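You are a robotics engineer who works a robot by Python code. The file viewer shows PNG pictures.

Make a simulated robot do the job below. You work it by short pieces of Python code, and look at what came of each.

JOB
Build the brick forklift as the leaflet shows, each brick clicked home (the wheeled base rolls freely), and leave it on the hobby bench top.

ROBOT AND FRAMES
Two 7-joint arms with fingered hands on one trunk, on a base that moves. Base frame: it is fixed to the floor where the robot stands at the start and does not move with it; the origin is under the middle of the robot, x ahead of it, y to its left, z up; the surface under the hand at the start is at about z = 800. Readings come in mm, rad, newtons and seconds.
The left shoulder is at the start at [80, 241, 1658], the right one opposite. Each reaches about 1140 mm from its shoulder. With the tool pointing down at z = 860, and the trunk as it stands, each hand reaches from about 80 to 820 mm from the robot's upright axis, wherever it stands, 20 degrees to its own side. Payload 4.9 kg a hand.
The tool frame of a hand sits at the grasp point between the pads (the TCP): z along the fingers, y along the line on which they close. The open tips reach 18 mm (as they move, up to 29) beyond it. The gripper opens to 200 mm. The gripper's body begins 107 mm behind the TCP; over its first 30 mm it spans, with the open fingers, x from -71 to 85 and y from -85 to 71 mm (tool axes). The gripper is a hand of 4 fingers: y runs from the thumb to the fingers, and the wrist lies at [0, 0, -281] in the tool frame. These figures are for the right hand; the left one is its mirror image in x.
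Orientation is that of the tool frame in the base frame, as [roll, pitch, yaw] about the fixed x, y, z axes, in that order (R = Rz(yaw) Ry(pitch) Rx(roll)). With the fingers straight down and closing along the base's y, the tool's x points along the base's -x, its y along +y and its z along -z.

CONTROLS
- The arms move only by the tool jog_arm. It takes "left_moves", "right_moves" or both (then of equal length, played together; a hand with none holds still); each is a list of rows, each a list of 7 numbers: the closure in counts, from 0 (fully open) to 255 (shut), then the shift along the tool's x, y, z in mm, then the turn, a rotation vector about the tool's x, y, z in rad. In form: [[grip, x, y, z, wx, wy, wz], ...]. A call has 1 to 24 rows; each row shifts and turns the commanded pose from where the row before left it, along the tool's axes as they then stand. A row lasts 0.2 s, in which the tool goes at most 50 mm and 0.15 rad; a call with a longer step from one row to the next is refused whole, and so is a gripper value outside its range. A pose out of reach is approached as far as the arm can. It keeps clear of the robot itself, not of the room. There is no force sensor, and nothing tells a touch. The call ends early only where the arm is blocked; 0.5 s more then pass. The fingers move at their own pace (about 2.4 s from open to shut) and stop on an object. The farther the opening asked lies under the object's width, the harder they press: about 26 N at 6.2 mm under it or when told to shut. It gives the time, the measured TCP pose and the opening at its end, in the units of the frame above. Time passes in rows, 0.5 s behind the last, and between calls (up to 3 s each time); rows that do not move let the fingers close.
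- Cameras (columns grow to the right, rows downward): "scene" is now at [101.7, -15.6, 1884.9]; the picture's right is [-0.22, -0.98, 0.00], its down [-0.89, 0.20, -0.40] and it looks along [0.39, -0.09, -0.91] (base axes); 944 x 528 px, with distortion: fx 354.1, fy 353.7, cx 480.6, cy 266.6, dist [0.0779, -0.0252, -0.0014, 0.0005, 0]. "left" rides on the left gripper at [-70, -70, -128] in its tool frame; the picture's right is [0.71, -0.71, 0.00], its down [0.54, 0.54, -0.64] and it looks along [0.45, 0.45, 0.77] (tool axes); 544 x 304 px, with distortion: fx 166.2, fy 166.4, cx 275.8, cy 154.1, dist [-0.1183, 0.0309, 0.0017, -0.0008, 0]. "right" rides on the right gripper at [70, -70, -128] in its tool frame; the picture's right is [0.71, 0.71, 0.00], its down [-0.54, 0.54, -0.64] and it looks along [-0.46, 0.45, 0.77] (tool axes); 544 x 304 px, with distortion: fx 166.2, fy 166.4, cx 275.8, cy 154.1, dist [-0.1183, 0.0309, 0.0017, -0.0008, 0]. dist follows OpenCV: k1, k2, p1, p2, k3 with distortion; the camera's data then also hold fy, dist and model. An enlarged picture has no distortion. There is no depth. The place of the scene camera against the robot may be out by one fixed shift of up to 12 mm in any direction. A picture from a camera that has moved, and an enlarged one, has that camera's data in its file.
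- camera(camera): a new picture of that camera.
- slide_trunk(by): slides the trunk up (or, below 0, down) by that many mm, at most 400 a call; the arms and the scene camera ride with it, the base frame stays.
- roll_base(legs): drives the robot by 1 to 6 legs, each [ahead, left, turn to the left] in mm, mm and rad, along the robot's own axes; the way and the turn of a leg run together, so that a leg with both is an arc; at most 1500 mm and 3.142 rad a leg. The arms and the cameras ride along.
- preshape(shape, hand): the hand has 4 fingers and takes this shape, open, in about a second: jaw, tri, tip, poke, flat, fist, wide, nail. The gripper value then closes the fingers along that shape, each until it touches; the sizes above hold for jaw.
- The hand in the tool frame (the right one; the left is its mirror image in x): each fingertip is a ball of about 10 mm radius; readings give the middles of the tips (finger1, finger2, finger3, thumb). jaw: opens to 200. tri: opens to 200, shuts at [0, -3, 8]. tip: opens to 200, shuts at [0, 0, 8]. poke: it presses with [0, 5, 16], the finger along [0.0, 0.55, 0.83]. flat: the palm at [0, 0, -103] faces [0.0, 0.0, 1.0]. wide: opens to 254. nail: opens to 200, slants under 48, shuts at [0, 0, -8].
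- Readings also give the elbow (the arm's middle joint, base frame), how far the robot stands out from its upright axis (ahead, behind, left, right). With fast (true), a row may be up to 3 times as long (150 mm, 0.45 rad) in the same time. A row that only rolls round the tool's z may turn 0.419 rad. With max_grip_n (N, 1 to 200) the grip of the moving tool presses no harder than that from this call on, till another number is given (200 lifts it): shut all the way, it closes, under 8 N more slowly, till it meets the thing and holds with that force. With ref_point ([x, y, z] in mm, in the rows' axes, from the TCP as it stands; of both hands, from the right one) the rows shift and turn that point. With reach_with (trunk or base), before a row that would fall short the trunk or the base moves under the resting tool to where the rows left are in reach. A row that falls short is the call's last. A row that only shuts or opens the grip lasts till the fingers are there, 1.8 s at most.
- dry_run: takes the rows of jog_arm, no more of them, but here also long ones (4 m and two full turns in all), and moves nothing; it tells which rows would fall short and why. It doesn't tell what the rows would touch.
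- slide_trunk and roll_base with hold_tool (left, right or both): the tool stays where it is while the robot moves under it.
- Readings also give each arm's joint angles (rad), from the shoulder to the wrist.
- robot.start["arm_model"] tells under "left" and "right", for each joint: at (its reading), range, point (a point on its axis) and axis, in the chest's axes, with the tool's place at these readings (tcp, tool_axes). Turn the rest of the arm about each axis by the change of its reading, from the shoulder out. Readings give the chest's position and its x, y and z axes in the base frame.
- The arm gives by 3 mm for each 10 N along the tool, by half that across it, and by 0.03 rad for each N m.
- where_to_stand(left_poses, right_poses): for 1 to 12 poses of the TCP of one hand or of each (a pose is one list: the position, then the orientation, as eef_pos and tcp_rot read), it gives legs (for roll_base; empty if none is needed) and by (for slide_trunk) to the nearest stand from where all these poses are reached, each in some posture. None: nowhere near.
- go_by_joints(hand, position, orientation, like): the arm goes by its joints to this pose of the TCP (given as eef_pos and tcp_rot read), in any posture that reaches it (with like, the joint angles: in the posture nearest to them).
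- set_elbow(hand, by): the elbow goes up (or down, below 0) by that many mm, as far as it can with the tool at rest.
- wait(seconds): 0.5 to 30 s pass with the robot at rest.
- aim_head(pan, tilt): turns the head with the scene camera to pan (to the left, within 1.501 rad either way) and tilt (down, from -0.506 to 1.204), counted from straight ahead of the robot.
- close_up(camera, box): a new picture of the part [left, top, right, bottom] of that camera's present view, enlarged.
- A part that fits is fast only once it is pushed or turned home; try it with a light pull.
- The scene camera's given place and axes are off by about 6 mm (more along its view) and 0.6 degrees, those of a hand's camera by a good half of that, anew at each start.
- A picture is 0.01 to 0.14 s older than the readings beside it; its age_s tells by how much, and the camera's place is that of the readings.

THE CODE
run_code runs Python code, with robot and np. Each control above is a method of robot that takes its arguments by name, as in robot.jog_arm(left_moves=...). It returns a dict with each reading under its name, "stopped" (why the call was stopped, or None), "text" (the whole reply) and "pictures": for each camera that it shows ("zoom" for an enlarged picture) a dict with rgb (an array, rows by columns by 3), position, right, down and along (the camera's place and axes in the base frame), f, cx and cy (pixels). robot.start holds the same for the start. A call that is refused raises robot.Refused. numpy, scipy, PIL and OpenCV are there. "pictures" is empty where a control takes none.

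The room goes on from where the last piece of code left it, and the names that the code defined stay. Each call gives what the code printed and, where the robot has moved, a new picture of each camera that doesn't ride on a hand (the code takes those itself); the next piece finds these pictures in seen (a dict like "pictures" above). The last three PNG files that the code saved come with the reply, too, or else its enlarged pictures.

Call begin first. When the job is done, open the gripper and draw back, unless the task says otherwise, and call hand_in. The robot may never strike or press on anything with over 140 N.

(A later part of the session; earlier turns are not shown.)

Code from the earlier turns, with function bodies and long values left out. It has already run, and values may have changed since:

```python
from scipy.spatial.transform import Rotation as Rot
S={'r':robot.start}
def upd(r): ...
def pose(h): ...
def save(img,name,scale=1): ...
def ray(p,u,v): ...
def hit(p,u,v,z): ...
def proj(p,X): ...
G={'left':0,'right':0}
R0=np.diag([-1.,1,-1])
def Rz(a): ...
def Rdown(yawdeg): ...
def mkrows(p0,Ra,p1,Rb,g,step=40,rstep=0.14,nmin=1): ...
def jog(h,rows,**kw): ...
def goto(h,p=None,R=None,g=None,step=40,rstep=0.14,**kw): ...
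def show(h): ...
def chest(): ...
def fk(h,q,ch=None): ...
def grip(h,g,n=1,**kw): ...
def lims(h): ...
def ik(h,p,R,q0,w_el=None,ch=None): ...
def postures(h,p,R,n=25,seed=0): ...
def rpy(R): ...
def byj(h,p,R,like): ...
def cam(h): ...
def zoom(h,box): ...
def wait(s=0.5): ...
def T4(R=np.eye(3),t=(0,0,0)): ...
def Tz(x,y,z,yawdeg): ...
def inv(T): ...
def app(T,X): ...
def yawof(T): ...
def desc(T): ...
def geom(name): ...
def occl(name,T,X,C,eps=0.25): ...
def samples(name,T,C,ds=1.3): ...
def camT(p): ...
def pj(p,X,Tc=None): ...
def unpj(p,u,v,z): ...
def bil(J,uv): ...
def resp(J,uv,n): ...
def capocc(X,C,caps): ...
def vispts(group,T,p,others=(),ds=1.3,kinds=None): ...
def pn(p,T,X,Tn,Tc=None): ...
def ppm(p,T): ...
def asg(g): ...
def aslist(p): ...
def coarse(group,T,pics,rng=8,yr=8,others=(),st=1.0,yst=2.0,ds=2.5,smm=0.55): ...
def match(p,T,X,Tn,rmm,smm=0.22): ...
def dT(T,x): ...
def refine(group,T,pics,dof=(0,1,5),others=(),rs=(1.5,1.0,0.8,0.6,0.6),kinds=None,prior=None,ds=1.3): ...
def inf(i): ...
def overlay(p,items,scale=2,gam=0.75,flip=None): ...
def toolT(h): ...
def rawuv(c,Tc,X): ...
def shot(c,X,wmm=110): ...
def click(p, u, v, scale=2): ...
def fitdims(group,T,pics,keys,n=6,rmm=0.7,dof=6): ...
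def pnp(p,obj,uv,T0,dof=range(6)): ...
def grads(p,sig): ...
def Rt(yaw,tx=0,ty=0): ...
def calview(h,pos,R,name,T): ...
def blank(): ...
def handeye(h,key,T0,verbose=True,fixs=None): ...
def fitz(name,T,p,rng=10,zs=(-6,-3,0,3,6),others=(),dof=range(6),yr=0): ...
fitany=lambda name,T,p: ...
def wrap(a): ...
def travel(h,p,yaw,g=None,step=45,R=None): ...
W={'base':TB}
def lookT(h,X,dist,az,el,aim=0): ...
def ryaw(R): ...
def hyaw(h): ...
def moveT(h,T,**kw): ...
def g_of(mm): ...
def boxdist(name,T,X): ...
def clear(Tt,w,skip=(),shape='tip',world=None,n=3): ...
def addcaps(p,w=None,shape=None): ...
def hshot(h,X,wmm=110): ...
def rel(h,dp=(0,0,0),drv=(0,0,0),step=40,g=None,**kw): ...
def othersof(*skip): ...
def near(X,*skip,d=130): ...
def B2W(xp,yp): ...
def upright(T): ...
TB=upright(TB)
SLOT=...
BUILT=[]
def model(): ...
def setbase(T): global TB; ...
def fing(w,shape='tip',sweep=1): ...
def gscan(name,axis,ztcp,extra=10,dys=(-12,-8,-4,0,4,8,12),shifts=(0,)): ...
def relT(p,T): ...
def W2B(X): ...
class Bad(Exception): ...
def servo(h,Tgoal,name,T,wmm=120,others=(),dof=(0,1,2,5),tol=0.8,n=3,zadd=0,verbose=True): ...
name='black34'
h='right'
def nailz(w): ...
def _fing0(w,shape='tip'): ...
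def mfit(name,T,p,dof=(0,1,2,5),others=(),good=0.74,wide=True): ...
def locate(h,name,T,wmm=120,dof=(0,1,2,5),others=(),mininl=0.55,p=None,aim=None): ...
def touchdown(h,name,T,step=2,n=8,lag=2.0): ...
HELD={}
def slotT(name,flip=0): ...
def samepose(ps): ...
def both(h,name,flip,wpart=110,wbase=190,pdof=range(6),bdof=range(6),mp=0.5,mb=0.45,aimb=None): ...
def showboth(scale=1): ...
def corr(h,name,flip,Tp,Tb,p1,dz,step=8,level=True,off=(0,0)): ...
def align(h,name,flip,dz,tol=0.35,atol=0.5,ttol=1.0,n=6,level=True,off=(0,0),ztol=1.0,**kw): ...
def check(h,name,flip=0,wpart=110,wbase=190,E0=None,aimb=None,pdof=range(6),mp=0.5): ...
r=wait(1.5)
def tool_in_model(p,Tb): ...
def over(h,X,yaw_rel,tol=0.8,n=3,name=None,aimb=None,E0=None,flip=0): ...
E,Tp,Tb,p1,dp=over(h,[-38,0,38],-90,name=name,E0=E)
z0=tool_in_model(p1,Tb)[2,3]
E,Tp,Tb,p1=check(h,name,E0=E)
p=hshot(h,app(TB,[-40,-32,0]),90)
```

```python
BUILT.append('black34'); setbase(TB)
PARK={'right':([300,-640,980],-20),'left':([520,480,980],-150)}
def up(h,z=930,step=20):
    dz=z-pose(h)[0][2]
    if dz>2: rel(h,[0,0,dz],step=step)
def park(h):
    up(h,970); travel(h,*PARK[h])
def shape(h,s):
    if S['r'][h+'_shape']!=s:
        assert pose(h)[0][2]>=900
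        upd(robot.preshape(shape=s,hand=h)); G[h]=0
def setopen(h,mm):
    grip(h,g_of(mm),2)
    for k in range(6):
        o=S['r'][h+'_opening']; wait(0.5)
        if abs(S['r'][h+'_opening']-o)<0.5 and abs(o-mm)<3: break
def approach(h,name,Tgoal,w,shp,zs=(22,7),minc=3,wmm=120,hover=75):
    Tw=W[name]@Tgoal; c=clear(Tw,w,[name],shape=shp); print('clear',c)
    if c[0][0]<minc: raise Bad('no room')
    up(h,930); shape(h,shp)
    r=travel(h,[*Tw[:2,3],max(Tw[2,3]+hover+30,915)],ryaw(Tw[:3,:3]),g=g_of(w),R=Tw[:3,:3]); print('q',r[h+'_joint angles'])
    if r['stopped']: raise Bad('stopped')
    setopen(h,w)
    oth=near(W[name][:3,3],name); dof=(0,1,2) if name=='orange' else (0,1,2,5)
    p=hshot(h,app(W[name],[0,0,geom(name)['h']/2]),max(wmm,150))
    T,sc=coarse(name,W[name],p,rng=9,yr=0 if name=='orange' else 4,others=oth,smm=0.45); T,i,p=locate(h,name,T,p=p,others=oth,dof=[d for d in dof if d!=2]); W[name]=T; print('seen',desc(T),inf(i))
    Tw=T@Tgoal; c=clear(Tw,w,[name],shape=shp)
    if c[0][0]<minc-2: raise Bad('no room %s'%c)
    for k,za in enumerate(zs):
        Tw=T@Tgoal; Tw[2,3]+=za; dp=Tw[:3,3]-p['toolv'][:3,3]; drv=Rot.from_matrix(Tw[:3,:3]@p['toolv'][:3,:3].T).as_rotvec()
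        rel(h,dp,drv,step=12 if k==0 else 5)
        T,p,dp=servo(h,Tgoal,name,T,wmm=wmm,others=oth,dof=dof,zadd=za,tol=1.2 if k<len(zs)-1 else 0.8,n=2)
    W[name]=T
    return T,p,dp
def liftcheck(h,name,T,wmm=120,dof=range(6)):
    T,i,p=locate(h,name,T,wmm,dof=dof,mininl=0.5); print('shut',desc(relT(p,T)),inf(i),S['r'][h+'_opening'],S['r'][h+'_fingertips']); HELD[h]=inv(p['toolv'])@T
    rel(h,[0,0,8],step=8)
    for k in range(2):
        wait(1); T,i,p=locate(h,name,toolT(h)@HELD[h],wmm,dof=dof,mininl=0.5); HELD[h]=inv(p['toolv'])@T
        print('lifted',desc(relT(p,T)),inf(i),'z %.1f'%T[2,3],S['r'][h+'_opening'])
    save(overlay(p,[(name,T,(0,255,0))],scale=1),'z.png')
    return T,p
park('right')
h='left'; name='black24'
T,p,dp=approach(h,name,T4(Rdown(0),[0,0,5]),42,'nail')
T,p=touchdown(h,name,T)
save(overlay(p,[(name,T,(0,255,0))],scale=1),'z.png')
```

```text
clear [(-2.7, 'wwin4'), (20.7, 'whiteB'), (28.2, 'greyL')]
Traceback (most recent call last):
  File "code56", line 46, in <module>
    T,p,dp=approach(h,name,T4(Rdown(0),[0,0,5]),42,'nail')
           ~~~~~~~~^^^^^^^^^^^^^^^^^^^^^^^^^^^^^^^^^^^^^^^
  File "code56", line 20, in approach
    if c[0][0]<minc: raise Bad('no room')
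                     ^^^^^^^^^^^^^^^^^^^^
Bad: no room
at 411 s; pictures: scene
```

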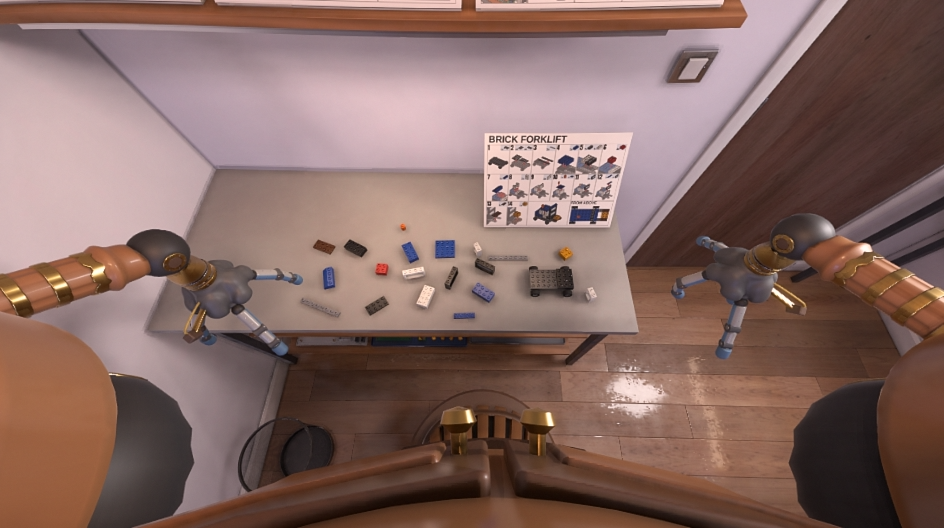

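```python
def clear(Tt,w,skip=(),shape='tip',n=3,sweep=None):
    f=fing(w,shape,sweep if sweep is not None else 1)
    if shape=='nail':
        for s in(1,-1): f+=[(np.array([s*a,0,z],float),r) for a,z,r in [(121,2,12),(115,-20,12)]]
    X=app(Tt,[c for c,r in f]); r=np.array([r for c,r in f]); out=[]
    for k,T in W.items():
        if k in skip: continue
        out.append((round(float((boxdist(k,T,X)-r).min()),1),k))
    B=X@Rz(.245).T
    out.append((round(float((np.hypot(np.maximum(758-B[:,0],0),np.maximum(B[:,1]-5,0))-r).min()),1),'leaflet'))
    return sorted(out)[:n]
def gscan(name,axis,ztcp,shp,extra=10,dys=(-12,-8,-4,0,4,8,12),shifts=(0,)):
    g=geom(name); w=2*(g['b'] if axis=='y' else g['a'])+extra
    for s in shifts:
        o=[]
        for dy in dys:
            Tg=W[name]@T4(Rdown((0 if axis=='y' else 90)+dy),[s if axis=='y' else 0,0 if axis=='y' else s,ztcp])
            c=clear(Tg,w,[name],shp)[0]; o.append('%d:%.0f %s'%(dy,c[0],c[1]))
        print(name,axis,'shift',s,' | '.join(o))
gscan('black24','y',4,'nail',shifts=(-8,0,8)); gscan('greyL','y',4,'nail',shifts=(-16,0,16)); gscan('greyR','y',4,'nail',shifts=(-32,-16,0,16))
for k in ['blue2','blue1','whiteB','blackB','red','slope']:
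    for ax in 'xy': gscan(k,ax,21,'tip')
blank()
```

```text
black24 y shift -8 -12:-0 whiteB | -8:7 whiteB | -4:10 wwin4 | 0:0 wwin4 | 4:-8 wwin4 | 8:-13 wwin4 | 12:-13 wwin4
black24 y shift 0 -12:-5 whiteB | -8:2 whiteB | -4:7 wwin4 | 0:-3 wwin4 | 4:-12 wwin4 | 8:-13 wwin4 | 12:-13 wwin4
black24 y shift 8 -12:-10 whiteB | -8:-0 whiteB | -4:3 wwin4 | 0:-6 wwin4 | 4:-13 wwin4 | 8:-13 wwin4 | 12:-13 wwin4
greyL y shift -16 -12:23 slope | -8:21 slope | -4:18 slope | 0:16 slope | 4:11 black24 | 8:2 black24 | 12:-5 black24
greyL y shift 0 -12:14 slope | -8:11 slope | -4:9 slope | 0:7 slope | 4:5 slope | 8:3 black24 | 12:-3 black24
greyL y shift 16 -12:4 slope | -8:2 slope | -4:-0 slope | 0:-2 slope | 4:-4 slope | 8:-4 slope | 12:-3 slope
greyR y shift -32 -12:-13 wwinA | -8:-13 wwinA | -4:-12 wwinA | 0:-13 yellow | 4:-13 yellow | 8:-13 yellow | 12:-13 bwin2
greyR y shift -16 -12:-12 wwinA | -8:-12 wwinA | -4:-12 wwinA | 0:-8 wwinA | 4:-6 yellow | 8:-8 bwin2 | 12:-12 bwin2
greyR y shift 0 -12:-10 wwinA | -8:-5 wwinA | -4:-1 wwinA | 0:3 wwinA | 4:6 bwin2 | 8:1 bwin2 | 12:-4 bwin2
greyR y shift 16 -12:4 base | -8:5 roof | -4:4 roof | 0:3 roof | 4:7 roof | 8:15 roof | 12:11 bwin1
blue2 x shift 0 -12:2 bwin1 | -8:-5 bwin1 | -4:-9 bwin1 | 0:-8 bwin1 | 4:-6 bwin1 | 8:-6 bwin1 | 12:-6 bwin1
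blue2 y shift 0 -12:6 blue14 | -8:9 blue14 | -4:9 greyR | 0:5 greyR | 4:3 greyR | 8:-0 greyR | 12:0 greyR
blue1 x shift 0 -12:3 whiteB | -8:-1 whiteB | -4:-7 whiteB | 0:-5 whiteB | 4:-1 whiteB | 8:4 whiteB | 12:11 whiteB
blue1 y shift 0 -12:-4 wwin4 | -8:-3 wwin4 | -4:-2 wwin4 | 0:-1 wwin4 | 4:-1 red | 8:-6 red | 12:-5 red
whiteB x shift 0 -12:12 bwin1 | -8:13 roof | -4:11 roof | 0:10 roof | 4:8 roof | 8:6 roof | 12:7 roof
whiteB y shift 0 -12:-0 blue14 | -8:-0 blue14 | -4:1 blue14 | 0:5 blue14 | 4:11 blue14 | 8:10 wwin4 | 12:5 wwin4
blackB x shift 0 -12:-12 red | -8:-9 red | -4:-9 red | 0:-7 red | 4:-0 red | 8:7 brown | 12:2 brown
blackB y shift 0 -12:-9 slope | -8:-9 slope | -4:-9 slope | 0:-12 slope | 4:-10 slope | 8:-9 slope | 12:-2 slope
red x shift 0 -12:-2 wwin4 | -8:-9 wwin4 | -4:-12 wwin4 | 0:-12 wwin4 | 4:-6 wwin4 | 8:1 slope | 12:-1 slope
red y shift 0 -12:1 black24 | -8:-0 black24 | -4:-0 black24 | 0:-0 black24 | 4:-0 black24 | 8:0 black24 | 12:1 black24
slope x shift 0 -12:5 brown | -8:4 brown | -4:0 brown | 0:0 brown | 4:-0 brown | 8:-0 greyL | 12:-0 brown
slope y shift 0 -12:3 red | -8:-2 red | -4:-2 red | 0:-0 red | 4:3 red | 8:7 red | 12:15 red
at 411 s; pictures: z.png
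```

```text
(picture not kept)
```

```python
ZT=799.7
def survey(h,names,verbose=True):
    for k in names:
        T=Tz(*W[k][:2,3],ZT,yawof(W[k])); p=hshot(h,app(T,[0,0,geom(k)['h']/2]),150); oth=near(T[:3,3],k)
        try:
            T1,sc=coarse(k,T,p,rng=9,yr=0 if k=='orange' else 2,others=oth,smm=0.5); T1,i=mfit(k,T1,p,(0,1) if k=='orange' else (0,1,5),oth,wide=False)
        except Exception as e: print(k,e); continue
        ok=i['inl']>0.6 and i['n']>(30 if k=='orange' else 120)
        if verbose: print(k,desc(T1),inf(i),(T1[:2,3]-W[k][:2,3]),'ok' if ok else 'NO')
        if ok: W[k]=T1
h='left'; up(h,930); shape(h,'tip'); G[h]=0
for pos,yw,names in [((560,260),-150,['black24','greyL','slope','red']),((690,220),-200,['brown','blackB','red','blue1','orange']),((570,20),-200,['whiteB','wwin4','bwin1','roof','blue14']),((560,-170),-200,['blue2','bwin2','wwinA','greyR'])]:
    r=travel(h,[*pos,950],yw,g=0); wait(0.5); print(pos,r['stopped'],r['left_joint angles']); survey(h,names)
blank()
```

```text
(560, 260) None [1.325, 1.269, -2.229, 1.939, 0.995, -1.112, 0.054]
black24 [531.39 202.75 799.70] yaw -68.24 tilt(0.00 0.00) n538 inl 0.82 rms 0.12 [-7.76 -0.56] ok
greyL [566.00 365.93 799.70] yaw 54.46 tilt(0.00 0.00) n648 inl 0.81 rms 0.10 [-8.4  -0.44] ok
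slope [654.73 336.53 799.70] yaw -89.13 tilt(0.00 0.00) n449 inl 0.67 rms 0.12 [-8.81 -0.59] ok
red [646.04 173.33 799.70] yaw -17.67 tilt(0.00 0.00) n334 inl 0.88 rms 0.11 [-8.37 -0.37] ok
(690, 220) None [0.988, 1.353, -2.178, 1.6, 1.29, -0.991, -0.918]
brown [775.27 346.13 799.70] yaw -35.30 tilt(0.00 0.00) n416 inl 0.90 rms 0.11 [-8.61  0.53] ok
blackB [742.94 247.10 799.70] yaw -41.76 tilt(0.00 0.00) n538 inl 0.93 rms 0.10 [-8.06  0.38] ok
red [647.20 173.95 799.70] yaw -17.64 tilt(0.00 0.00) n338 inl 0.88 rms 0.10 [1.16 0.61] ok
blue1 [687.49 77.96 799.70] yaw -75.67 tilt(0.00 0.00) n529 inl 0.92 rms 0.12 [-7.15  0.13] ok
orange [788.40 86.13 799.70] yaw 0.00 tilt(0.00 0.00) n116 inl 0.83 rms 0.14 [-7.99  0.18] ok
(570, 20) None [0.75, 1.237, -2.15, 1.831, 1.045, -1.145, -0.379]
whiteB [522.74 54.28 799.70] yaw 57.38 tilt(0.00 0.00) n547 inl 0.86 rms 0.11 [-6.44 -0.7 ] ok
wwin4 [603.99 76.50 799.70] yaw -1.98 tilt(0.00 0.00) n415 inl 0.87 rms 0.09 [-6.96 -0.46] ok
bwin1 [561.62 -33.91 799.70] yaw 53.63 tilt(0.00 0.00) n415 inl 0.82 rms 0.11 [-6.51 -0.44] ok
roof [675.96 -34.29 799.70] yaw 78.54 tilt(0.00 0.00) n931 inl 0.92 rms 0.09 [-7.88  0.1 ] ok
blue14 [438.35 -46.62 799.70] yaw -11.70 tilt(0.00 0.00) n340 inl 0.93 rms 0.10 [-5.89 -0.68] ok
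(560, -170) None [0.347, 1.15, -1.948, 1.569, 1.121, -1.225, -0.295]
blue2 [496.35 -119.22 799.70] yaw -47.74 tilt(0.00 0.00) n570 inl 0.86 rms 0.12 [-4.82 -0.56] ok
bwin2 [576.88 -143.88 799.70] yaw -41.31 tilt(0.00 0.00) n380 inl 0.91 rms 0.10 [-5.   -0.05] ok
wwinA [641.52 -135.08 799.70] yaw 11.41 tilt(0.00 0.00) n263 inl 0.84 rms 0.10 [-5.67  0.35] ok
greyR [597.09 -226.85 799.70] yaw 76.13 tilt(0.00 0.00) n616 inl 0.80 rms 0.12 [-5.27  0.15] ok
at 421 s; pictures: scene, z.png
```

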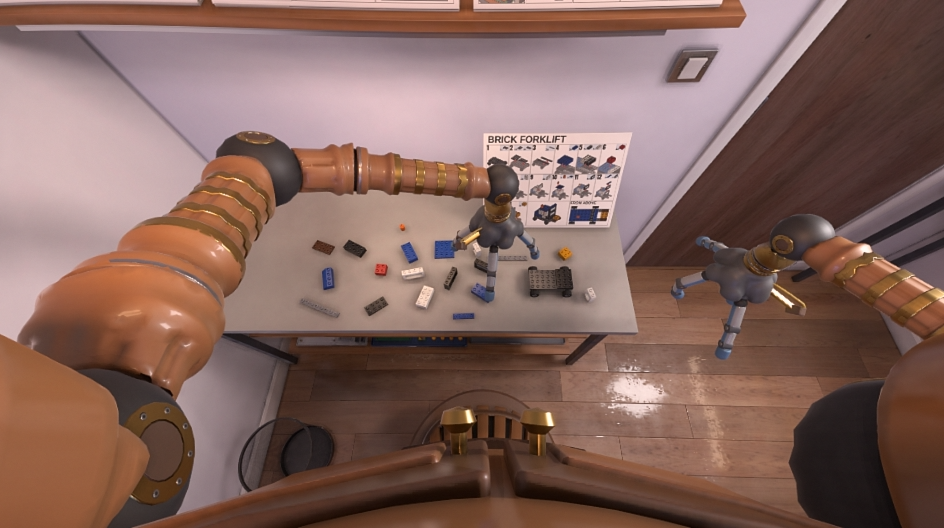

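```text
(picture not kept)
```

```python
h='left'; name='black24'
gscan(name,'y',4,'nail',dys=(-8,-7,-6,-5,-4),shifts=(-3,))
T,p,dp=approach(h,name,T4(Rdown(-6),[-3,0,5]),42,'nail')
T,p=touchdown(h,name,T)
save(overlay(p,[(name,T,(0,255,0))],scale=1),'z.png')
```

```text
black24 y shift -3 -8:3 whiteB | -7:5 whiteB | -6:7 whiteB | -5:9 whiteB | -4:9 wwin4
clear [(7.1, 'whiteB'), (13.4, 'greyL'), (13.5, 'wwin4')]
q [1.449, 0.948, -2.149, 1.939, 0.764, -1.358, 1.29]
seen [531.91 203.07 799.70] yaw -68.16 tilt(0.00 0.00) n539 inl 0.74 rms 0.12
 servo [532.05 201.43 799.28] yaw -68.15 tilt(0.00 0.00) n468 inl 0.84 rms 0.11 err [ 1.7  -2.17  0.67] [-0.04 -0.33  0.28]
 servo [532.86 201.91 799.35] yaw -68.17 tilt(0.00 0.00) n444 inl 0.84 rms 0.11 err [-0.61  1.11  1.02] [ 0.01  0.15 -0.23]
 servo [533.46 202.91 800.05] yaw -68.16 tilt(0.00 0.00) n484 inl 0.84 rms 0.12 err [-0.42  1.2  -1.16] [-0.    0.09  0.26]
 servo [533.23 202.94 799.53] yaw -68.09 tilt(0.00 0.00) n486 inl 0.85 rms 0.12 err [ 0.3  -0.52 -0.65] [0.   0.07 0.27]
  down 10.4 [3.32 1.00 -10.04] yaw 6.23 tilt(-0.01 0.01) n501 inl 0.85 rms 0.12 42.0 810.4
  down 8.4 [3.74 0.22 -7.79] yaw 6.22 tilt(-0.03 0.11) n503 inl 0.85 rms 0.12 42.0 807.9
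  down 6.4 [3.24 0.68 -5.38] yaw 6.25 tilt(0.06 0.07) n508 inl 0.85 rms 0.12 42.0 805.7
  down 4.4 [4.08 0.49 -3.51] yaw 6.20 tilt(-0.02 0.09) n511 inl 0.86 rms 0.12 42.0 804.1
  down 2.4 [4.42 0.46 -2.12] yaw 6.22 tilt(0.01 0.13) n516 inl 0.86 rms 0.12 42.0 802.5
  down 0.4 [4.03 0.72 -1.09] yaw 6.21 tilt(-0.06 0.08) n524 inl 0.84 rms 0.12 42.5 801.4
  down -1.6 [4.17 0.43 -1.00] yaw 5.83 tilt(0.03 0.01) n524 inl 0.86 rms 0.12 42.4 801.4
at 440 s; pictures: scene, z.png
```

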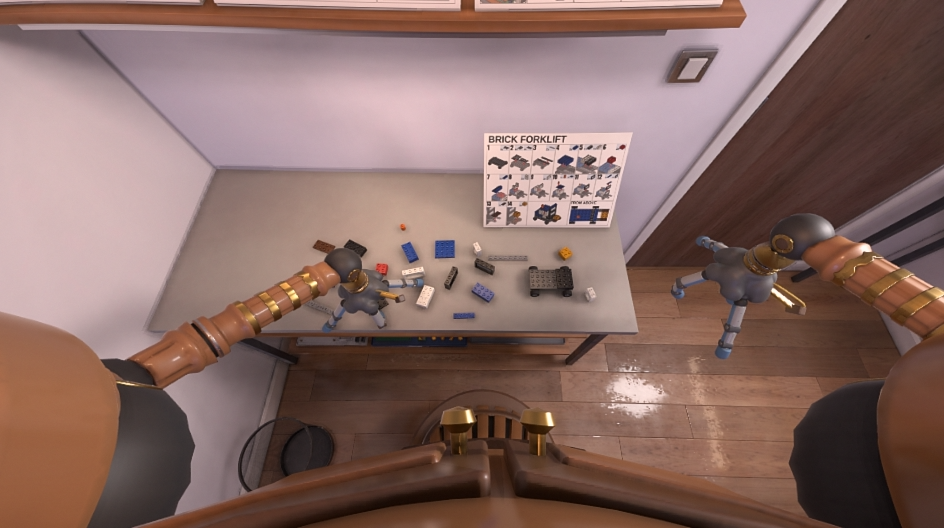

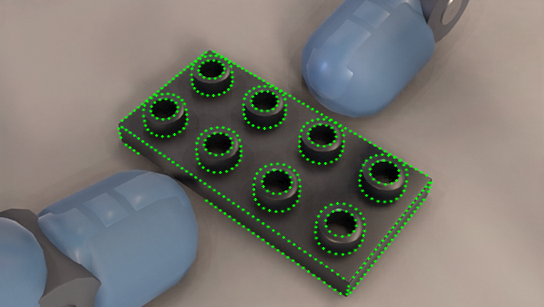

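```python
def nailshut(h,f=5,follow=1.5):
    G[h]=255
    jog(h,[[255,0,0,follow/2,0,0,0]]*2+[[255,0,0,0,0,0,0]]*2,max_grip_n=f); wait(1.0)
    for k in range(5):
        o=S['r'][h+'_opening']; wait(0.5)
        if abs(S['r'][h+'_opening']-o)<0.3: break
nailshut(h); T,p=liftcheck(h,name,T)
```

```text
shut [3.23 -0.54 0.15] yaw 5.09 tilt(-0.17 0.58) n490 inl 0.83 rms 0.12 31.1 [[-139.6, 0.1, -8.0], [-0.1, 23.1, -9.7], [139.3, 0.4, -7.6], [0.4, -22.9, -8.9]]
lifted [3.31 -1.05 -3.11] yaw -0.03 tilt(-0.21 -0.35) n478 inl 0.81 rms 0.12 z 803.2 29.9
lifted [3.30 -0.85 -3.28] yaw 0.02 tilt(-0.10 -0.11) n475 inl 0.81 rms 0.11 z 803.0 29.4
at 445 s; pictures: scene, z.png
```

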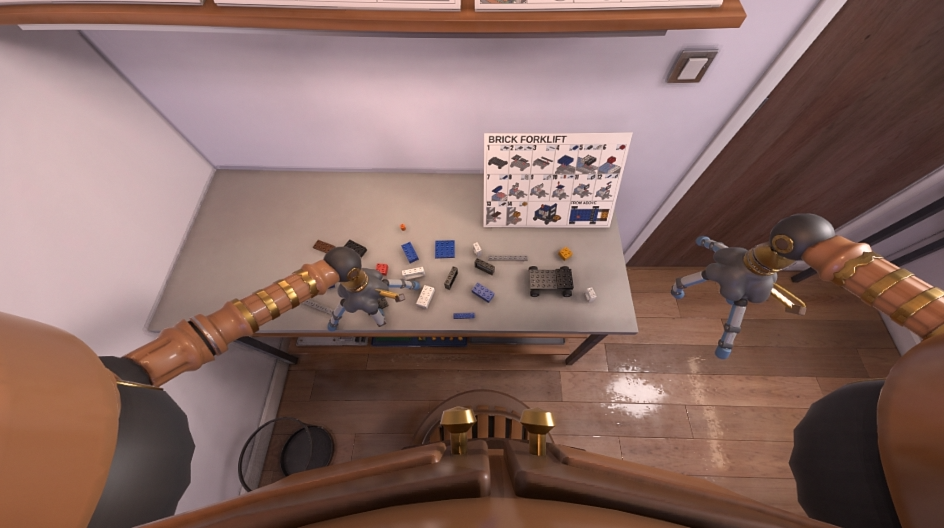

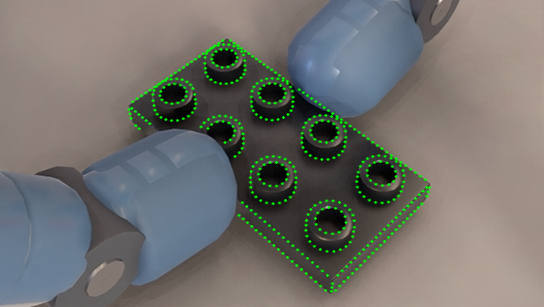

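```python
def held(h,name,wmm=120,dof=range(6)):
    T,i,p=locate(h,name,toolT(h)@HELD[h],wmm,dof=dof,mininl=0.5); HELD[h]=inv(p['toolv'])@T
    print('held',desc(relT(p,T)),inf(i),'z %.1f'%T[2,3],S['r'][h+'_opening']); return relT(p,T)
def carry(h,name,flip,dz=40,zc=None,step=18):
    Tt=TB@slotT(name,flip)@T4(t=[0,0,dz])@inv(HELD[h]); z=max(Tt[2,3],885 if zc is None else zc)
    w=S['r'][h+'_opening']; print('clear at slot',clear(T4(Tt[:3,:3],Tt[:3,3]-[0,0,dz-3]),w,[name],shape=S['r'][h+'_shape'],n=4),'yaw',ryaw(Tt[:3,:3]))
    up(h,z,step=10)
    r=travel(h,[*Tt[:2,3],z],ryaw(Tt[:3,:3]),R=Tt[:3,:3],step=step); print('q',r[h+'_joint angles'])
    if r['stopped']: raise Bad('stopped')
    E,Tp,Tb,p1=both(h,name,flip); return E,Tp,Tb,p1
wait(2); a=held(h,name); wait(2); b=held(h,name)
assert abs(a[2,3]-b[2,3])<0.25
flip=180
E,Tp,Tb,p1=carry(h,name,flip)
corr(h,name,flip,Tp,Tb,p1,12)
E,Tp,Tb,p1=align(h,name,flip,12,tol=1.0,atol=1,ttol=1.5,n=2); showboth()
```

```text
held [3.27 -0.78 -3.63] yaw -0.07 tilt(-0.13 1.28) n473 inl 0.81 rms 0.12 z 802.8 28.6
held [3.28 -0.74 -3.78] yaw -0.05 tilt(-0.12 1.26) n469 inl 0.84 rms 0.11 z 803.6 28.1
clear at slot [(-2.2, 'base'), (10.0, 'black34'), (13.4, 'bwin2'), (20.0, 'wwinB')] yaw -103.6813607512978
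q [0.037, 0.763, -1.499, 1.272, 0.744, -1.391, 1.283]
  in slot [0.35 0.58 48.07] yaw -0.06 tilt(-0.06 1.64) | part n449 inl 0.86 rms 0.11 | base n1253 inl 0.82 rms 0.12 [484.76 -328.03 832.34] yaw 76.31 tilt(0.05 0.04) | held z -4.83 open 25.3
  in slot [-1.35 -0.59 14.09] yaw -0.26 tilt(0.37 -1.90) | part n450 inl 0.86 rms 0.09 | base n1121 inl 0.79 rms 0.12 [484.80 -328.57 832.04] yaw 76.36 tilt(0.20 -0.05) | held z -4.92 open 25.2
  in slot [0.49 0.34 11.52] yaw 0.18 tilt(-0.32 1.14) | part n455 inl 0.87 rms 0.09 | base n1158 inl 0.77 rms 0.12 [483.59 -327.44 832.71] yaw 76.33 tilt(0.23 -0.15) | held z -4.75 open 25.9
at 462 s; pictures: scene, z.png
```

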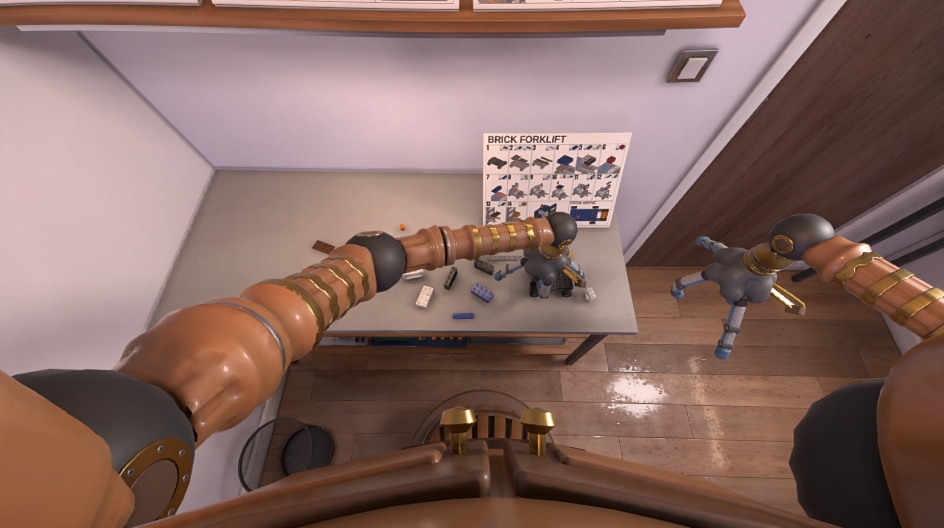

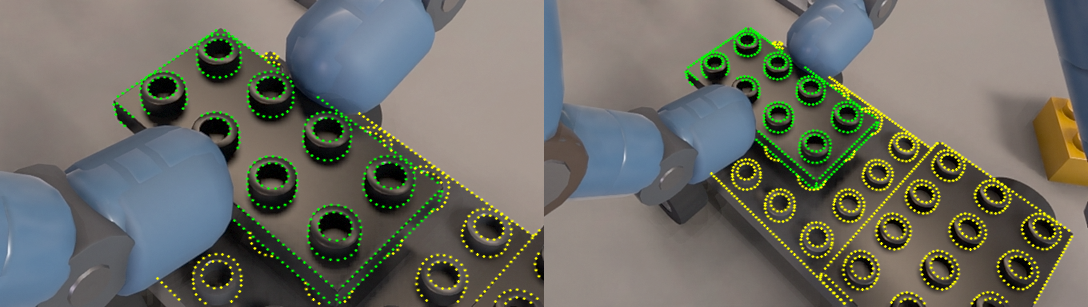

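```python
def seat(h,name,flip,n=6,step=1.5,lagmax=2.0,**kw):
    E,Tp,Tb,p1=S['E']; z0=tool_in_model(p1,Tb)[2,3]
    for k in range(1,n+1):
        d=Tb[:3,:3]@np.array([-E[0,3],-E[1,3],0])*(0.6 if E[2,3]>3.7 else 0)
        rel(h,[d[0],d[1],-step]); E,Tp,Tb,p1=both(h,name,flip,**kw); lag=tool_in_model(p1,Tb)[2,3]-(z0-k*step); print('      lag %.1f'%lag)
        if lag>lagmax or E[2,3]<0.3: break
    S['E']=(E,Tp,Tb,p1); return E,Tp,Tb,p1
S['E']=align(h,name,flip,6,n=5,ttol=1.6)
E,Tp,Tb,p1=seat(h,name,flip,n=4,lagmax=1.5); showboth()
```

```text
in slot [0.53 0.28 11.65] yaw 0.16 tilt(-0.34 1.27) | part n455 inl 0.87 rms 0.09 | base n1156 inl 0.77 rms 0.12 [483.61 -327.49 832.65] yaw 76.34 tilt(0.24 -0.12) | held z -4.71 open 25.9
  in slot [0.23 0.07 6.28] yaw 0.13 tilt(0.22 0.29) | part n454 inl 0.87 rms 0.09 | base n1193 inl 0.77 rms 0.12 [484.18 -327.81 831.98] yaw 76.35 tilt(0.18 -0.19) | held z -4.68 open 25.9
  in slot [-0.76 0.03 4.39] yaw 0.13 tilt(0.21 0.29) | part n454 inl 0.87 rms 0.10 | base n1216 inl 0.78 rms 0.12 [484.14 -328.29 832.44] yaw 76.33 tilt(0.17 -0.18) | held z -4.64 open 25.9
      lag -0.4
  in slot [0.24 -0.19 3.26] yaw 0.01 tilt(-0.04 0.24) | part n461 inl 0.86 rms 0.10 | base n1222 inl 0.79 rms 0.12 [483.66 -327.44 832.54] yaw 76.31 tilt(0.12 -0.15) | held z -4.60 open 26.3
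      lag -0.1
  in slot [0.25 -0.18 3.16] yaw -0.10 tilt(0.05 0.04) | part n464 inl 0.86 rms 0.09 | base n1210 inl 0.77 rms 0.12 [483.62 -327.89 832.47] yaw 76.33 tilt(0.10 -0.16) | held z -4.25 open 26.7
      lag 0.9
  in slot [0.19 -0.18 3.08] yaw -0.12 tilt(0.16 0.16) | part n468 inl 0.88 rms 0.10 | base n1225 inl 0.77 rms 0.12 [483.87 -329.74 832.42] yaw 76.36 tilt(0.21 -0.15) | held z -3.80 open 27.3
      lag 1.9
at 468 s; pictures: scene, z.png
```

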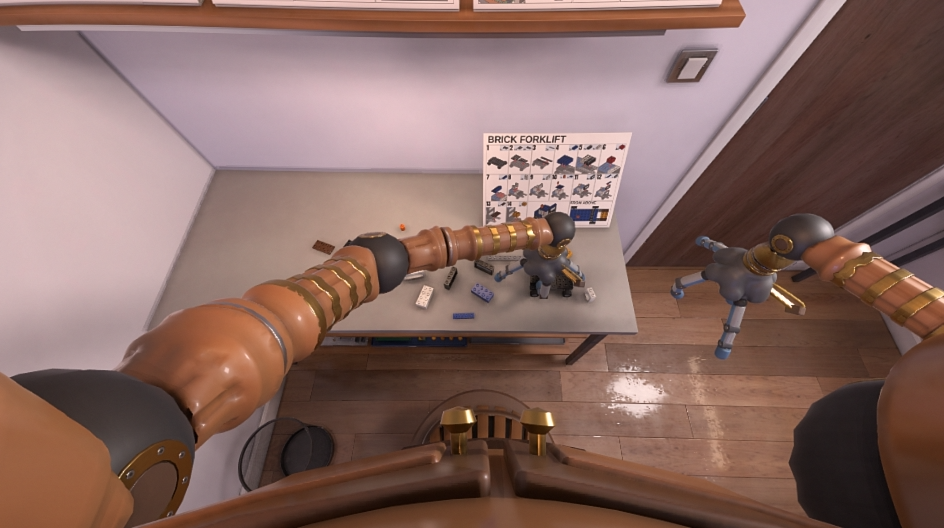

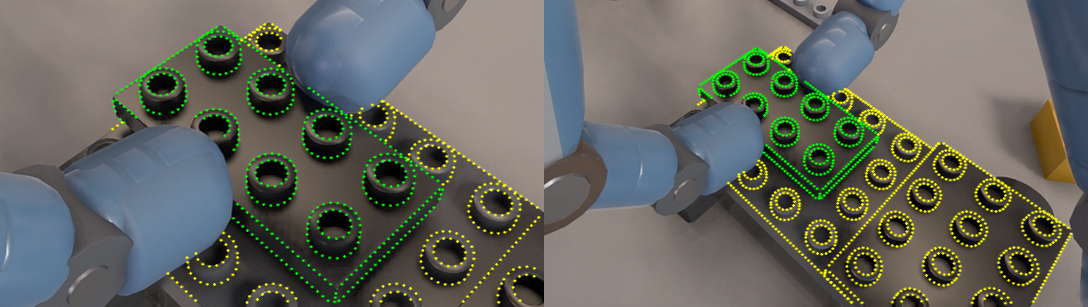

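```python
def release(h,name,flip,mm,rise=1.2,lift=25,**kw):
    E=S['E'][0]
    if rise: rel(h,[0,0,rise])
    setopen(h,mm); rel(h,[0,0,4],step=2); rel(h,[0,0,lift-4],step=6)
    S['E']=check(h,name,flip,E0=E,**kw); return S['E']
def yawrel(h): return wrap(hyaw(h)-yawof(TB))
def topress(h,shp='tip'):
    if S['r'][h+'_shape']!=shp:
        up(h,max(905,pose(h)[0][2]+15),step=15); shape(h,shp)
    grip(h,255,2,max_grip_n=200)
    for k in range(6):
        wait(0.5)
        if S['r'][h+'_opening']<1: break
    wait(1.0)
def press(h,name,flip,xy,yr,maxlag,step=3,extra=3,top=None,mp=0.45,pdof=range(6),**kw):
    E=S['E'][0]; top=SLOT[name][2]+geom(name)['h']+4+max(E[2,3],0) if top is None else top
    X=[xy[0],xy[1],top+23]
    for k in range(5):
        E,Tp,Tb,p1=check(h,name,flip,E0=E,mp=mp,pdof=pdof,**kw)
        Tt=upright(Tb)@T4(Rdown(yr),X); dp=Tt[:3,3]-p1['toolv'][:3,3]; drv=Rot.from_matrix(Tt[:3,:3]@p1['toolv'][:3,:3].T).as_rotvec()
        if np.abs(dp).max()<0.9 or k==4: break
        if k==0 and dp[2]<-12: dp[2]+=6
        rel(h,dp,drv,step=10)
    if np.abs(E[:2,3]).max()>1.2 or abs(yawof(E))>2: showboth(); raise Bad('not seated')
    z0=tool_in_model(p1,Tb)[2,3]; cum=0; done=0
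    while True:
        s=5 if cum==0 else extra if done else step
        rel(h,[0,0,-s],step=1.6); cum+=s; E,Tp,Tb,p1=check(h,name,flip,E0=E,mp=mp,pdof=pdof,**kw); t=tool_in_model(p1,Tb)[:3,3]; lag=t[2]-z0+cum
        print('      tool',t,'lag %.1f'%lag)
        tilt=np.degrees(np.hypot(Tb[0,2],Tb[1,2]))
        if done or lag>maxlag or tilt>2.5 or np.abs(t[:2]-xy).max()>4: break
        if E[2,3]<0.45: done=1
    rel(h,[0,0,max(lag,0)+3],step=2.5); rel(h,[0,0,15],step=8); setopen(h,90)
    S['E']=check(h,name,flip,E0=E,pdof=pdof,**kw); showboth(); return S['E']
release(h,name,flip,38)
topress(h)
E,Tp,Tb,p1=press(h,name,flip,(32,0),180,maxlag=14)
```

```text
in slot [0.36 -0.51 2.29] yaw -0.22 tilt(0.98 -0.20) | part n424 inl 0.79 rms 0.12 | base n1445 inl 0.71 rms 0.14 [484.54 -327.64 832.26] yaw 76.38 tilt(-0.23 -0.13) | held z -28.94 open 37.9
  in slot [0.43 -0.30 2.80] yaw 0.07 tilt(-0.63 0.05) | part n400 inl 0.87 rms 0.09 | base n1450 inl 0.82 rms 0.12 [483.43 -327.07 831.77] yaw 76.37 tilt(-0.08 -0.12) | held z -69.55 open 0.0
  in slot [0.33 -0.32 2.72] yaw 0.03 tilt(0.01 0.20) | part n287 inl 0.82 rms 0.10 | base n1276 inl 0.82 rms 0.12 [484.34 -328.20 832.06] yaw 76.26 tilt(0.07 -0.00) | held z -38.35 open 0.0
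  in slot [0.36 -0.23 2.84] yaw 0.13 tilt(-0.31 -0.11) | part n276 inl 0.78 rms 0.10 | base n1239 inl 0.81 rms 0.12 [484.52 -329.55 831.23] yaw 76.14 tilt(0.11 0.01) | held z -33.39 open 0.0
  in slot [0.27 -0.16 3.06] yaw 0.11 tilt(-0.21 0.05) | part n282 inl 0.79 rms 0.10 | base n1286 inl 0.80 rms 0.12 [484.90 -328.55 832.14] yaw 76.21 tilt(0.04 -0.07) | held z -28.67 open 0.0
      tool [32.68  0.2  31.72] lag 0.5
  in slot [0.30 -0.16 2.87] yaw 0.18 tilt(-0.32 1.03) | part n277 inl 0.78 rms 0.11 | base n1222 inl 0.82 rms 0.12 [484.45 -328.89 833.20] yaw 76.30 tilt(0.08 -0.07) | held z -28.30 open 0.0
      tool [32.67  0.46 31.17] lag 2.9
  in slot [0.34 -0.24 2.61] yaw 0.15 tilt(-0.35 1.42) | part n279 inl 0.77 rms 0.10 | base n1238 inl 0.81 rms 0.12 [483.96 -328.73 832.93] yaw 76.24 tilt(0.08 -0.08) | held z -28.15 open 0.0
      tool [32.73  0.29 30.76] lag 5.5
  in slot [-0.02 0.28 1.56] yaw 0.18 tilt(-0.24 2.79) | part n276 inl 0.70 rms 0.11 | base n1265 inl 0.80 rms 0.11 [484.10 -328.17 832.38] yaw 76.33 tilt(0.08 -0.04) | held z -27.19 open 0.0
      tool [32.69  0.19 28.75] lag 6.5
  in slot [0.14 0.01 0.80] yaw 0.14 tilt(-0.29 1.87) | part n280 inl 0.72 rms 0.10 | base n1267 inl 0.81 rms 0.12 [484.03 -328.65 832.42] yaw 76.33 tilt(0.11 -0.02) | held z -27.63 open 0.0
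      tool [32.7   0.17 28.42] lag 9.2
  in slot [0.31 -0.15 -0.24] yaw 0.13 tilt(-0.43 -0.59) | part n257 inl 0.76 rms 0.10 | base n1249 inl 0.80 rms 0.12 [484.05 -330.14 832.47] yaw 76.33 tilt(0.25 0.02) | held z -27.91 open 0.0
      tool [32.73  0.14 27.68] lag 11.4
  in slot [0.30 -0.11 -0.16] yaw 0.15 tilt(-0.50 -0.65) | part n258 inl 0.76 rms 0.10 | base n1267 inl 0.80 rms 0.12 [484.13 -329.91 832.50] yaw 76.30 tilt(0.21 -0.05) | held z -27.68 open 0.0
      tool [32.76  0.22 27.53] lag 14.3
  in slot [0.45 -0.15 0.12] yaw -0.02 tilt(-0.54 -0.87) | part n467 inl 0.85 rms 0.10 | base n1653 inl 0.70 rms 0.15 [484.73 -328.99 832.27] yaw 76.37 tilt(-0.41 0.25) | held z -46.04 open 90.2
at 500 s; pictures: scene, z.png
```

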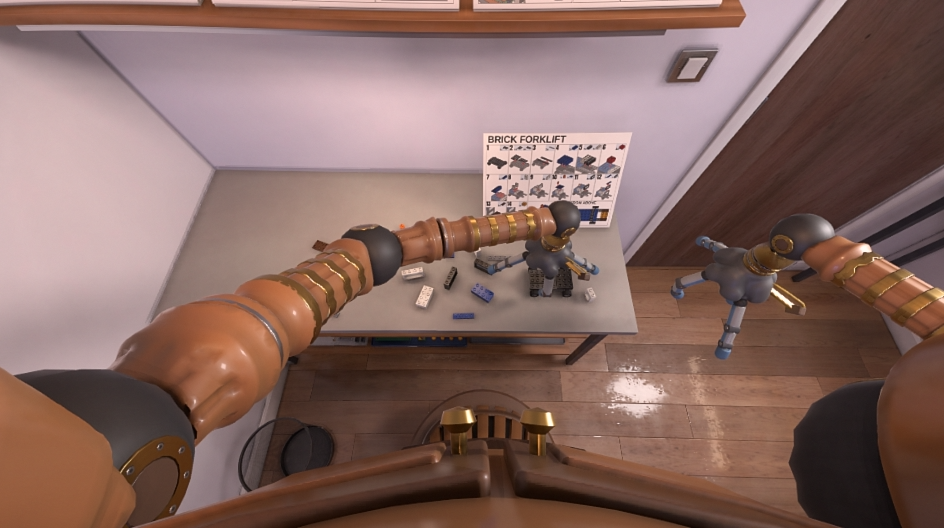

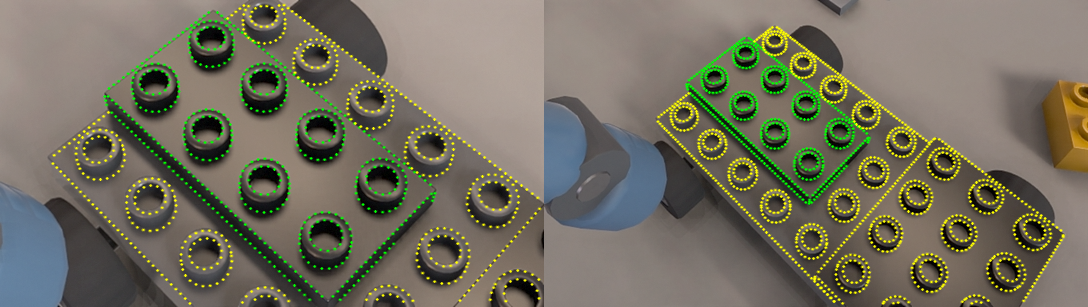

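```python
def verify(h,name,flip=0,wpart=110,wbase=170,aimb=None):
    E,Tp,Tb,p1=check(h,name,flip,E0=np.eye(4),wpart=wpart,wbase=wbase,aimb=aimb); p1,p2=S['both'][:2]
    for k in range(3):
        Tp,ip=refine(name,Tp,[p1,p2],dof=range(6) if name!='orange' else (0,1,2),others=[(k,Tb@Tl) for k,Tl in model()],rs=(.8,.6,.5,.5))
        Tb,ib=refine(model(),Tb,[p1,p2],dof=range(6),others=[(name,Tp)],rs=(.8,.6,.5,.5))
    E=inv(Tb@T4(t=SLOT[name]))@Tp@T4(Rz(np.radians(-flip))); g=geom(name)
    cs=app(E,[(sx*g['a'],sy*g['b'],0) for sx in(-1,1) for sy in(-1,1)])[:,2]
    print('VERIFY',name,desc(E),'corner heights',cs,inf(ip),inf(ib)); setbase(upright(Tb)); S['both']=(p1,p2,Tp,Tb,name); showboth(); return E
verify(h,name,flip)
BUILT.append('black24'); setbase(TB)
W['yellow'][:2,3]+=[-4,0]; W['wwinB'][:2,3]+=[-2,0]
for nm in ['greyL','greyR']:
    for xs in (0,-16):
        Tt=TB@slotT(nm)@T4(R0,[xs,0,6.5+4.8]); print(nm,xs,clear(Tt,11,[nm],'nail',n=4))
gscan('greyL','y',1,'nail',shifts=(-16,0),dys=(-8,-4,0,4)); gscan('greyR','y',1,'nail',shifts=(0,16),dys=(-4,0,2,4,6,8))
```

```text
in slot [0.20 -0.05 -0.14] yaw 0.07 tilt(-0.18 -0.51) | part n530 inl 0.89 rms 0.09 | base n1582 inl 0.81 rms 0.12 [484.57 -328.87 832.84] yaw 76.25 tilt(0.25 -0.06) | held z -45.64 open 90.2
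VERIFY black24 [0.27 -0.16 -0.37] yaw 0.11 tilt(-0.44 -0.27) corner heights [-0.69 -0.54 -0.19 -0.04] n973 inl 0.88 rms 0.10 n1582 inl 0.81 rms 0.12
greyL 0 [(-2.9, 'black24'), (-2.3, 'black34'), (1.1, 'base'), (8.0, 'wwinB')]
greyL -16 [(-2.9, 'black24'), (1.5, 'wwinB'), (3.3, 'base'), (13.4, 'black34')]
greyR 0 [(-5.2, 'bwin2'), (-2.9, 'black24'), (-2.3, 'black34'), (1.1, 'base')]
greyR -16 [(-2.9, 'black24'), (1.6, 'bwin2'), (3.3, 'base'), (13.4, 'black34')]
greyL y shift -16 -8:19 slope | -4:16 slope | 0:14 slope | 4:12 slope
greyL y shift 0 -8:10 slope | -4:8 slope | 0:6 slope | 4:4 slope
greyR y shift 0 -4:-1 wwinA | 0:3 wwinA | 2:5 wwinA | 4:6 bwin2 | 6:3 bwin2 | 8:1 bwin2
greyR y shift 16 -4:2 roof | 0:1 roof | 2:2 roof | 4:4 roof | 6:8 roof | 8:12 roof
at 501 s; pictures: scene, z.png
```

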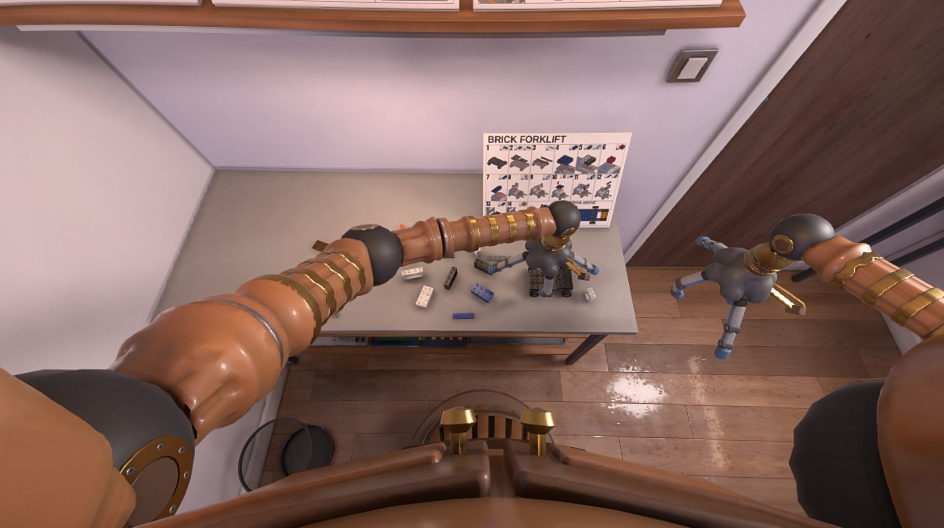

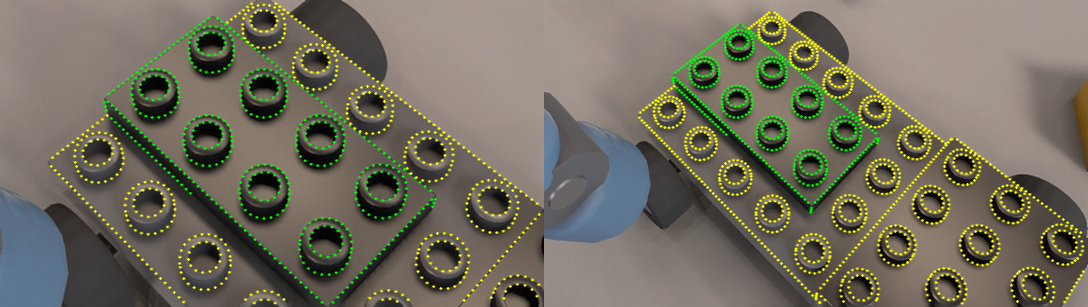

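```python
h='left'; name='greyL'
T,p,dp=approach(h,name,T4(Rdown(180-3),[0,0,1.5]),26,'nail',wmm=170,zs=(22,8))
def touchdown(h,name,T,step=2,n=8,lag=2.0,wmm=120,first=0):
    wait(0.5); T,i,p=locate(h,name,T,wmm); z0=-relT(p,T)[2,3]; cum=0
    for k in range(1,n+1):
        s=first if (k==1 and first) else step; cum+=s
        rel(h,[0,0,-s],step=3); r=wait(0.5); T,i,p=locate(h,name,T,wmm); z=-relT(p,T)[2,3]
        if z-(z0-cum)>lag: break
    print('  down',round(z0-cum,1),desc(relT(p,T)),inf(i),r[h+'_opening'],r[h+'_eef_pos'][2])
    return T,p
T,p=touchdown(h,name,T,wmm=170,first=6)
nailshut(h,f=3,follow=1.0); T,p=liftcheck(h,name,T,wmm=170); print(S['r'][h+'_fingertips'])
```

```text
clear [(7.5, 'slope'), (116.5, 'blackB'), (119.5, 'brown')]
q [1.484, 1.234, -2.229, 1.787, 1.044, -1.052, 0.133]
seen [567.06 365.14 799.70] yaw 54.41 tilt(0.00 0.00) n509 inl 0.70 rms 0.13
 servo [565.86 365.15 800.75] yaw 54.45 tilt(0.00 0.00) n533 inl 0.80 rms 0.12 err [ 0.5   0.78 -1.34] [ 0.32 -0.05  0.29]
 servo [566.62 366.53 800.62] yaw 54.43 tilt(0.00 0.00) n545 inl 0.79 rms 0.13 err [ 0.44 -0.    0.92] [-0.29  0.01 -0.3 ]
 servo [565.76 365.94 800.61] yaw 54.43 tilt(0.00 0.00) n597 inl 0.83 rms 0.12 err [-0.4  -1.03  0.64] [-0.1   0.31  0.24]
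 servo [564.85 365.22 800.49] yaw 54.36 tilt(0.00 0.00) n600 inl 0.83 rms 0.12 err [ 0.36 -0.77  0.19] [ 0.08 -0.18 -0.13]
  down -2.7 [-0.69 0.94 -1.13] yaw -177.16 tilt(0.09 -0.05) n629 inl 0.84 rms 0.12 25.6 802.3
shut [-0.83 -0.16 -0.32] yaw -177.68 tilt(0.42 0.79) n592 inl 0.81 rms 0.13 14.8 [[-137.8, 0.4, -7.2], [-0.4, 15.9, -8.9], [140.6, -0.5, -7.6], [0.1, -14.9, -8.9]]
lifted [3.58 -4.31 0.82] yaw 178.93 tilt(-1.37 6.09) n563 inl 0.55 rms 0.15 z 806.1 14.0
lifted [-0.36 -0.58 -4.76] yaw 179.90 tilt(0.51 1.07) n573 inl 0.79 rms 0.13 z 800.5 14.0
[[-133.3, 0.0, -3.3], [-0.4, 14.3, -10.1], [133.6, 0.3, -3.1], [0.1, -14.9, -8.9]]
at 525 s; pictures: scene, z.png
```

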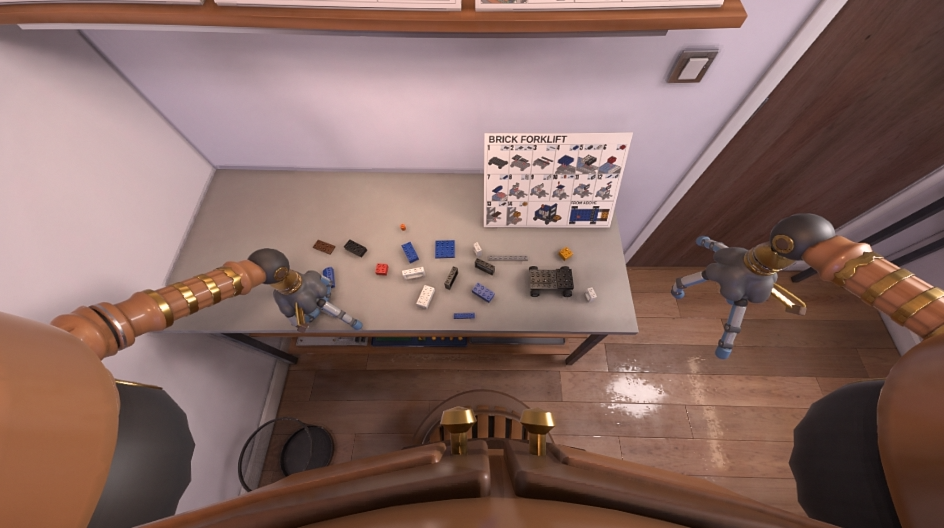

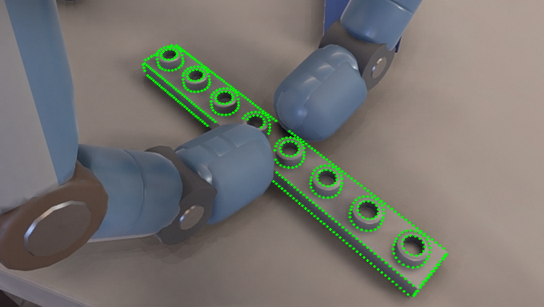

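```python
rel(h,[0,0,6],step=6)
for k in range(3):
    wait(1.5); a=held(h,name,wmm=170)
print(S['r'][h+'_fingertips'])
p,nm,T=S['last']; save(overlay(p,[(name,T,(0,255,0))],scale=2),'z.png')
```

```text
held [-0.36 -0.56 -4.77] yaw 179.90 tilt(0.52 1.09) n571 inl 0.83 rms 0.11 z 805.9 14.0
held [-0.36 -0.56 -4.76] yaw 179.89 tilt(0.51 1.10) n571 inl 0.84 rms 0.12 z 806.0 14.0
held [-0.36 -0.56 -4.76] yaw 179.89 tilt(0.52 1.11) n571 inl 0.83 rms 0.12 z 806.0 14.0
[[-132.3, 0.4, -2.9], [-0.4, 14.3, -10.1], [131.5, 0.1, -2.4], [0.1, -14.9, -8.9]]
at 530 s; pictures: scene, z.png
```

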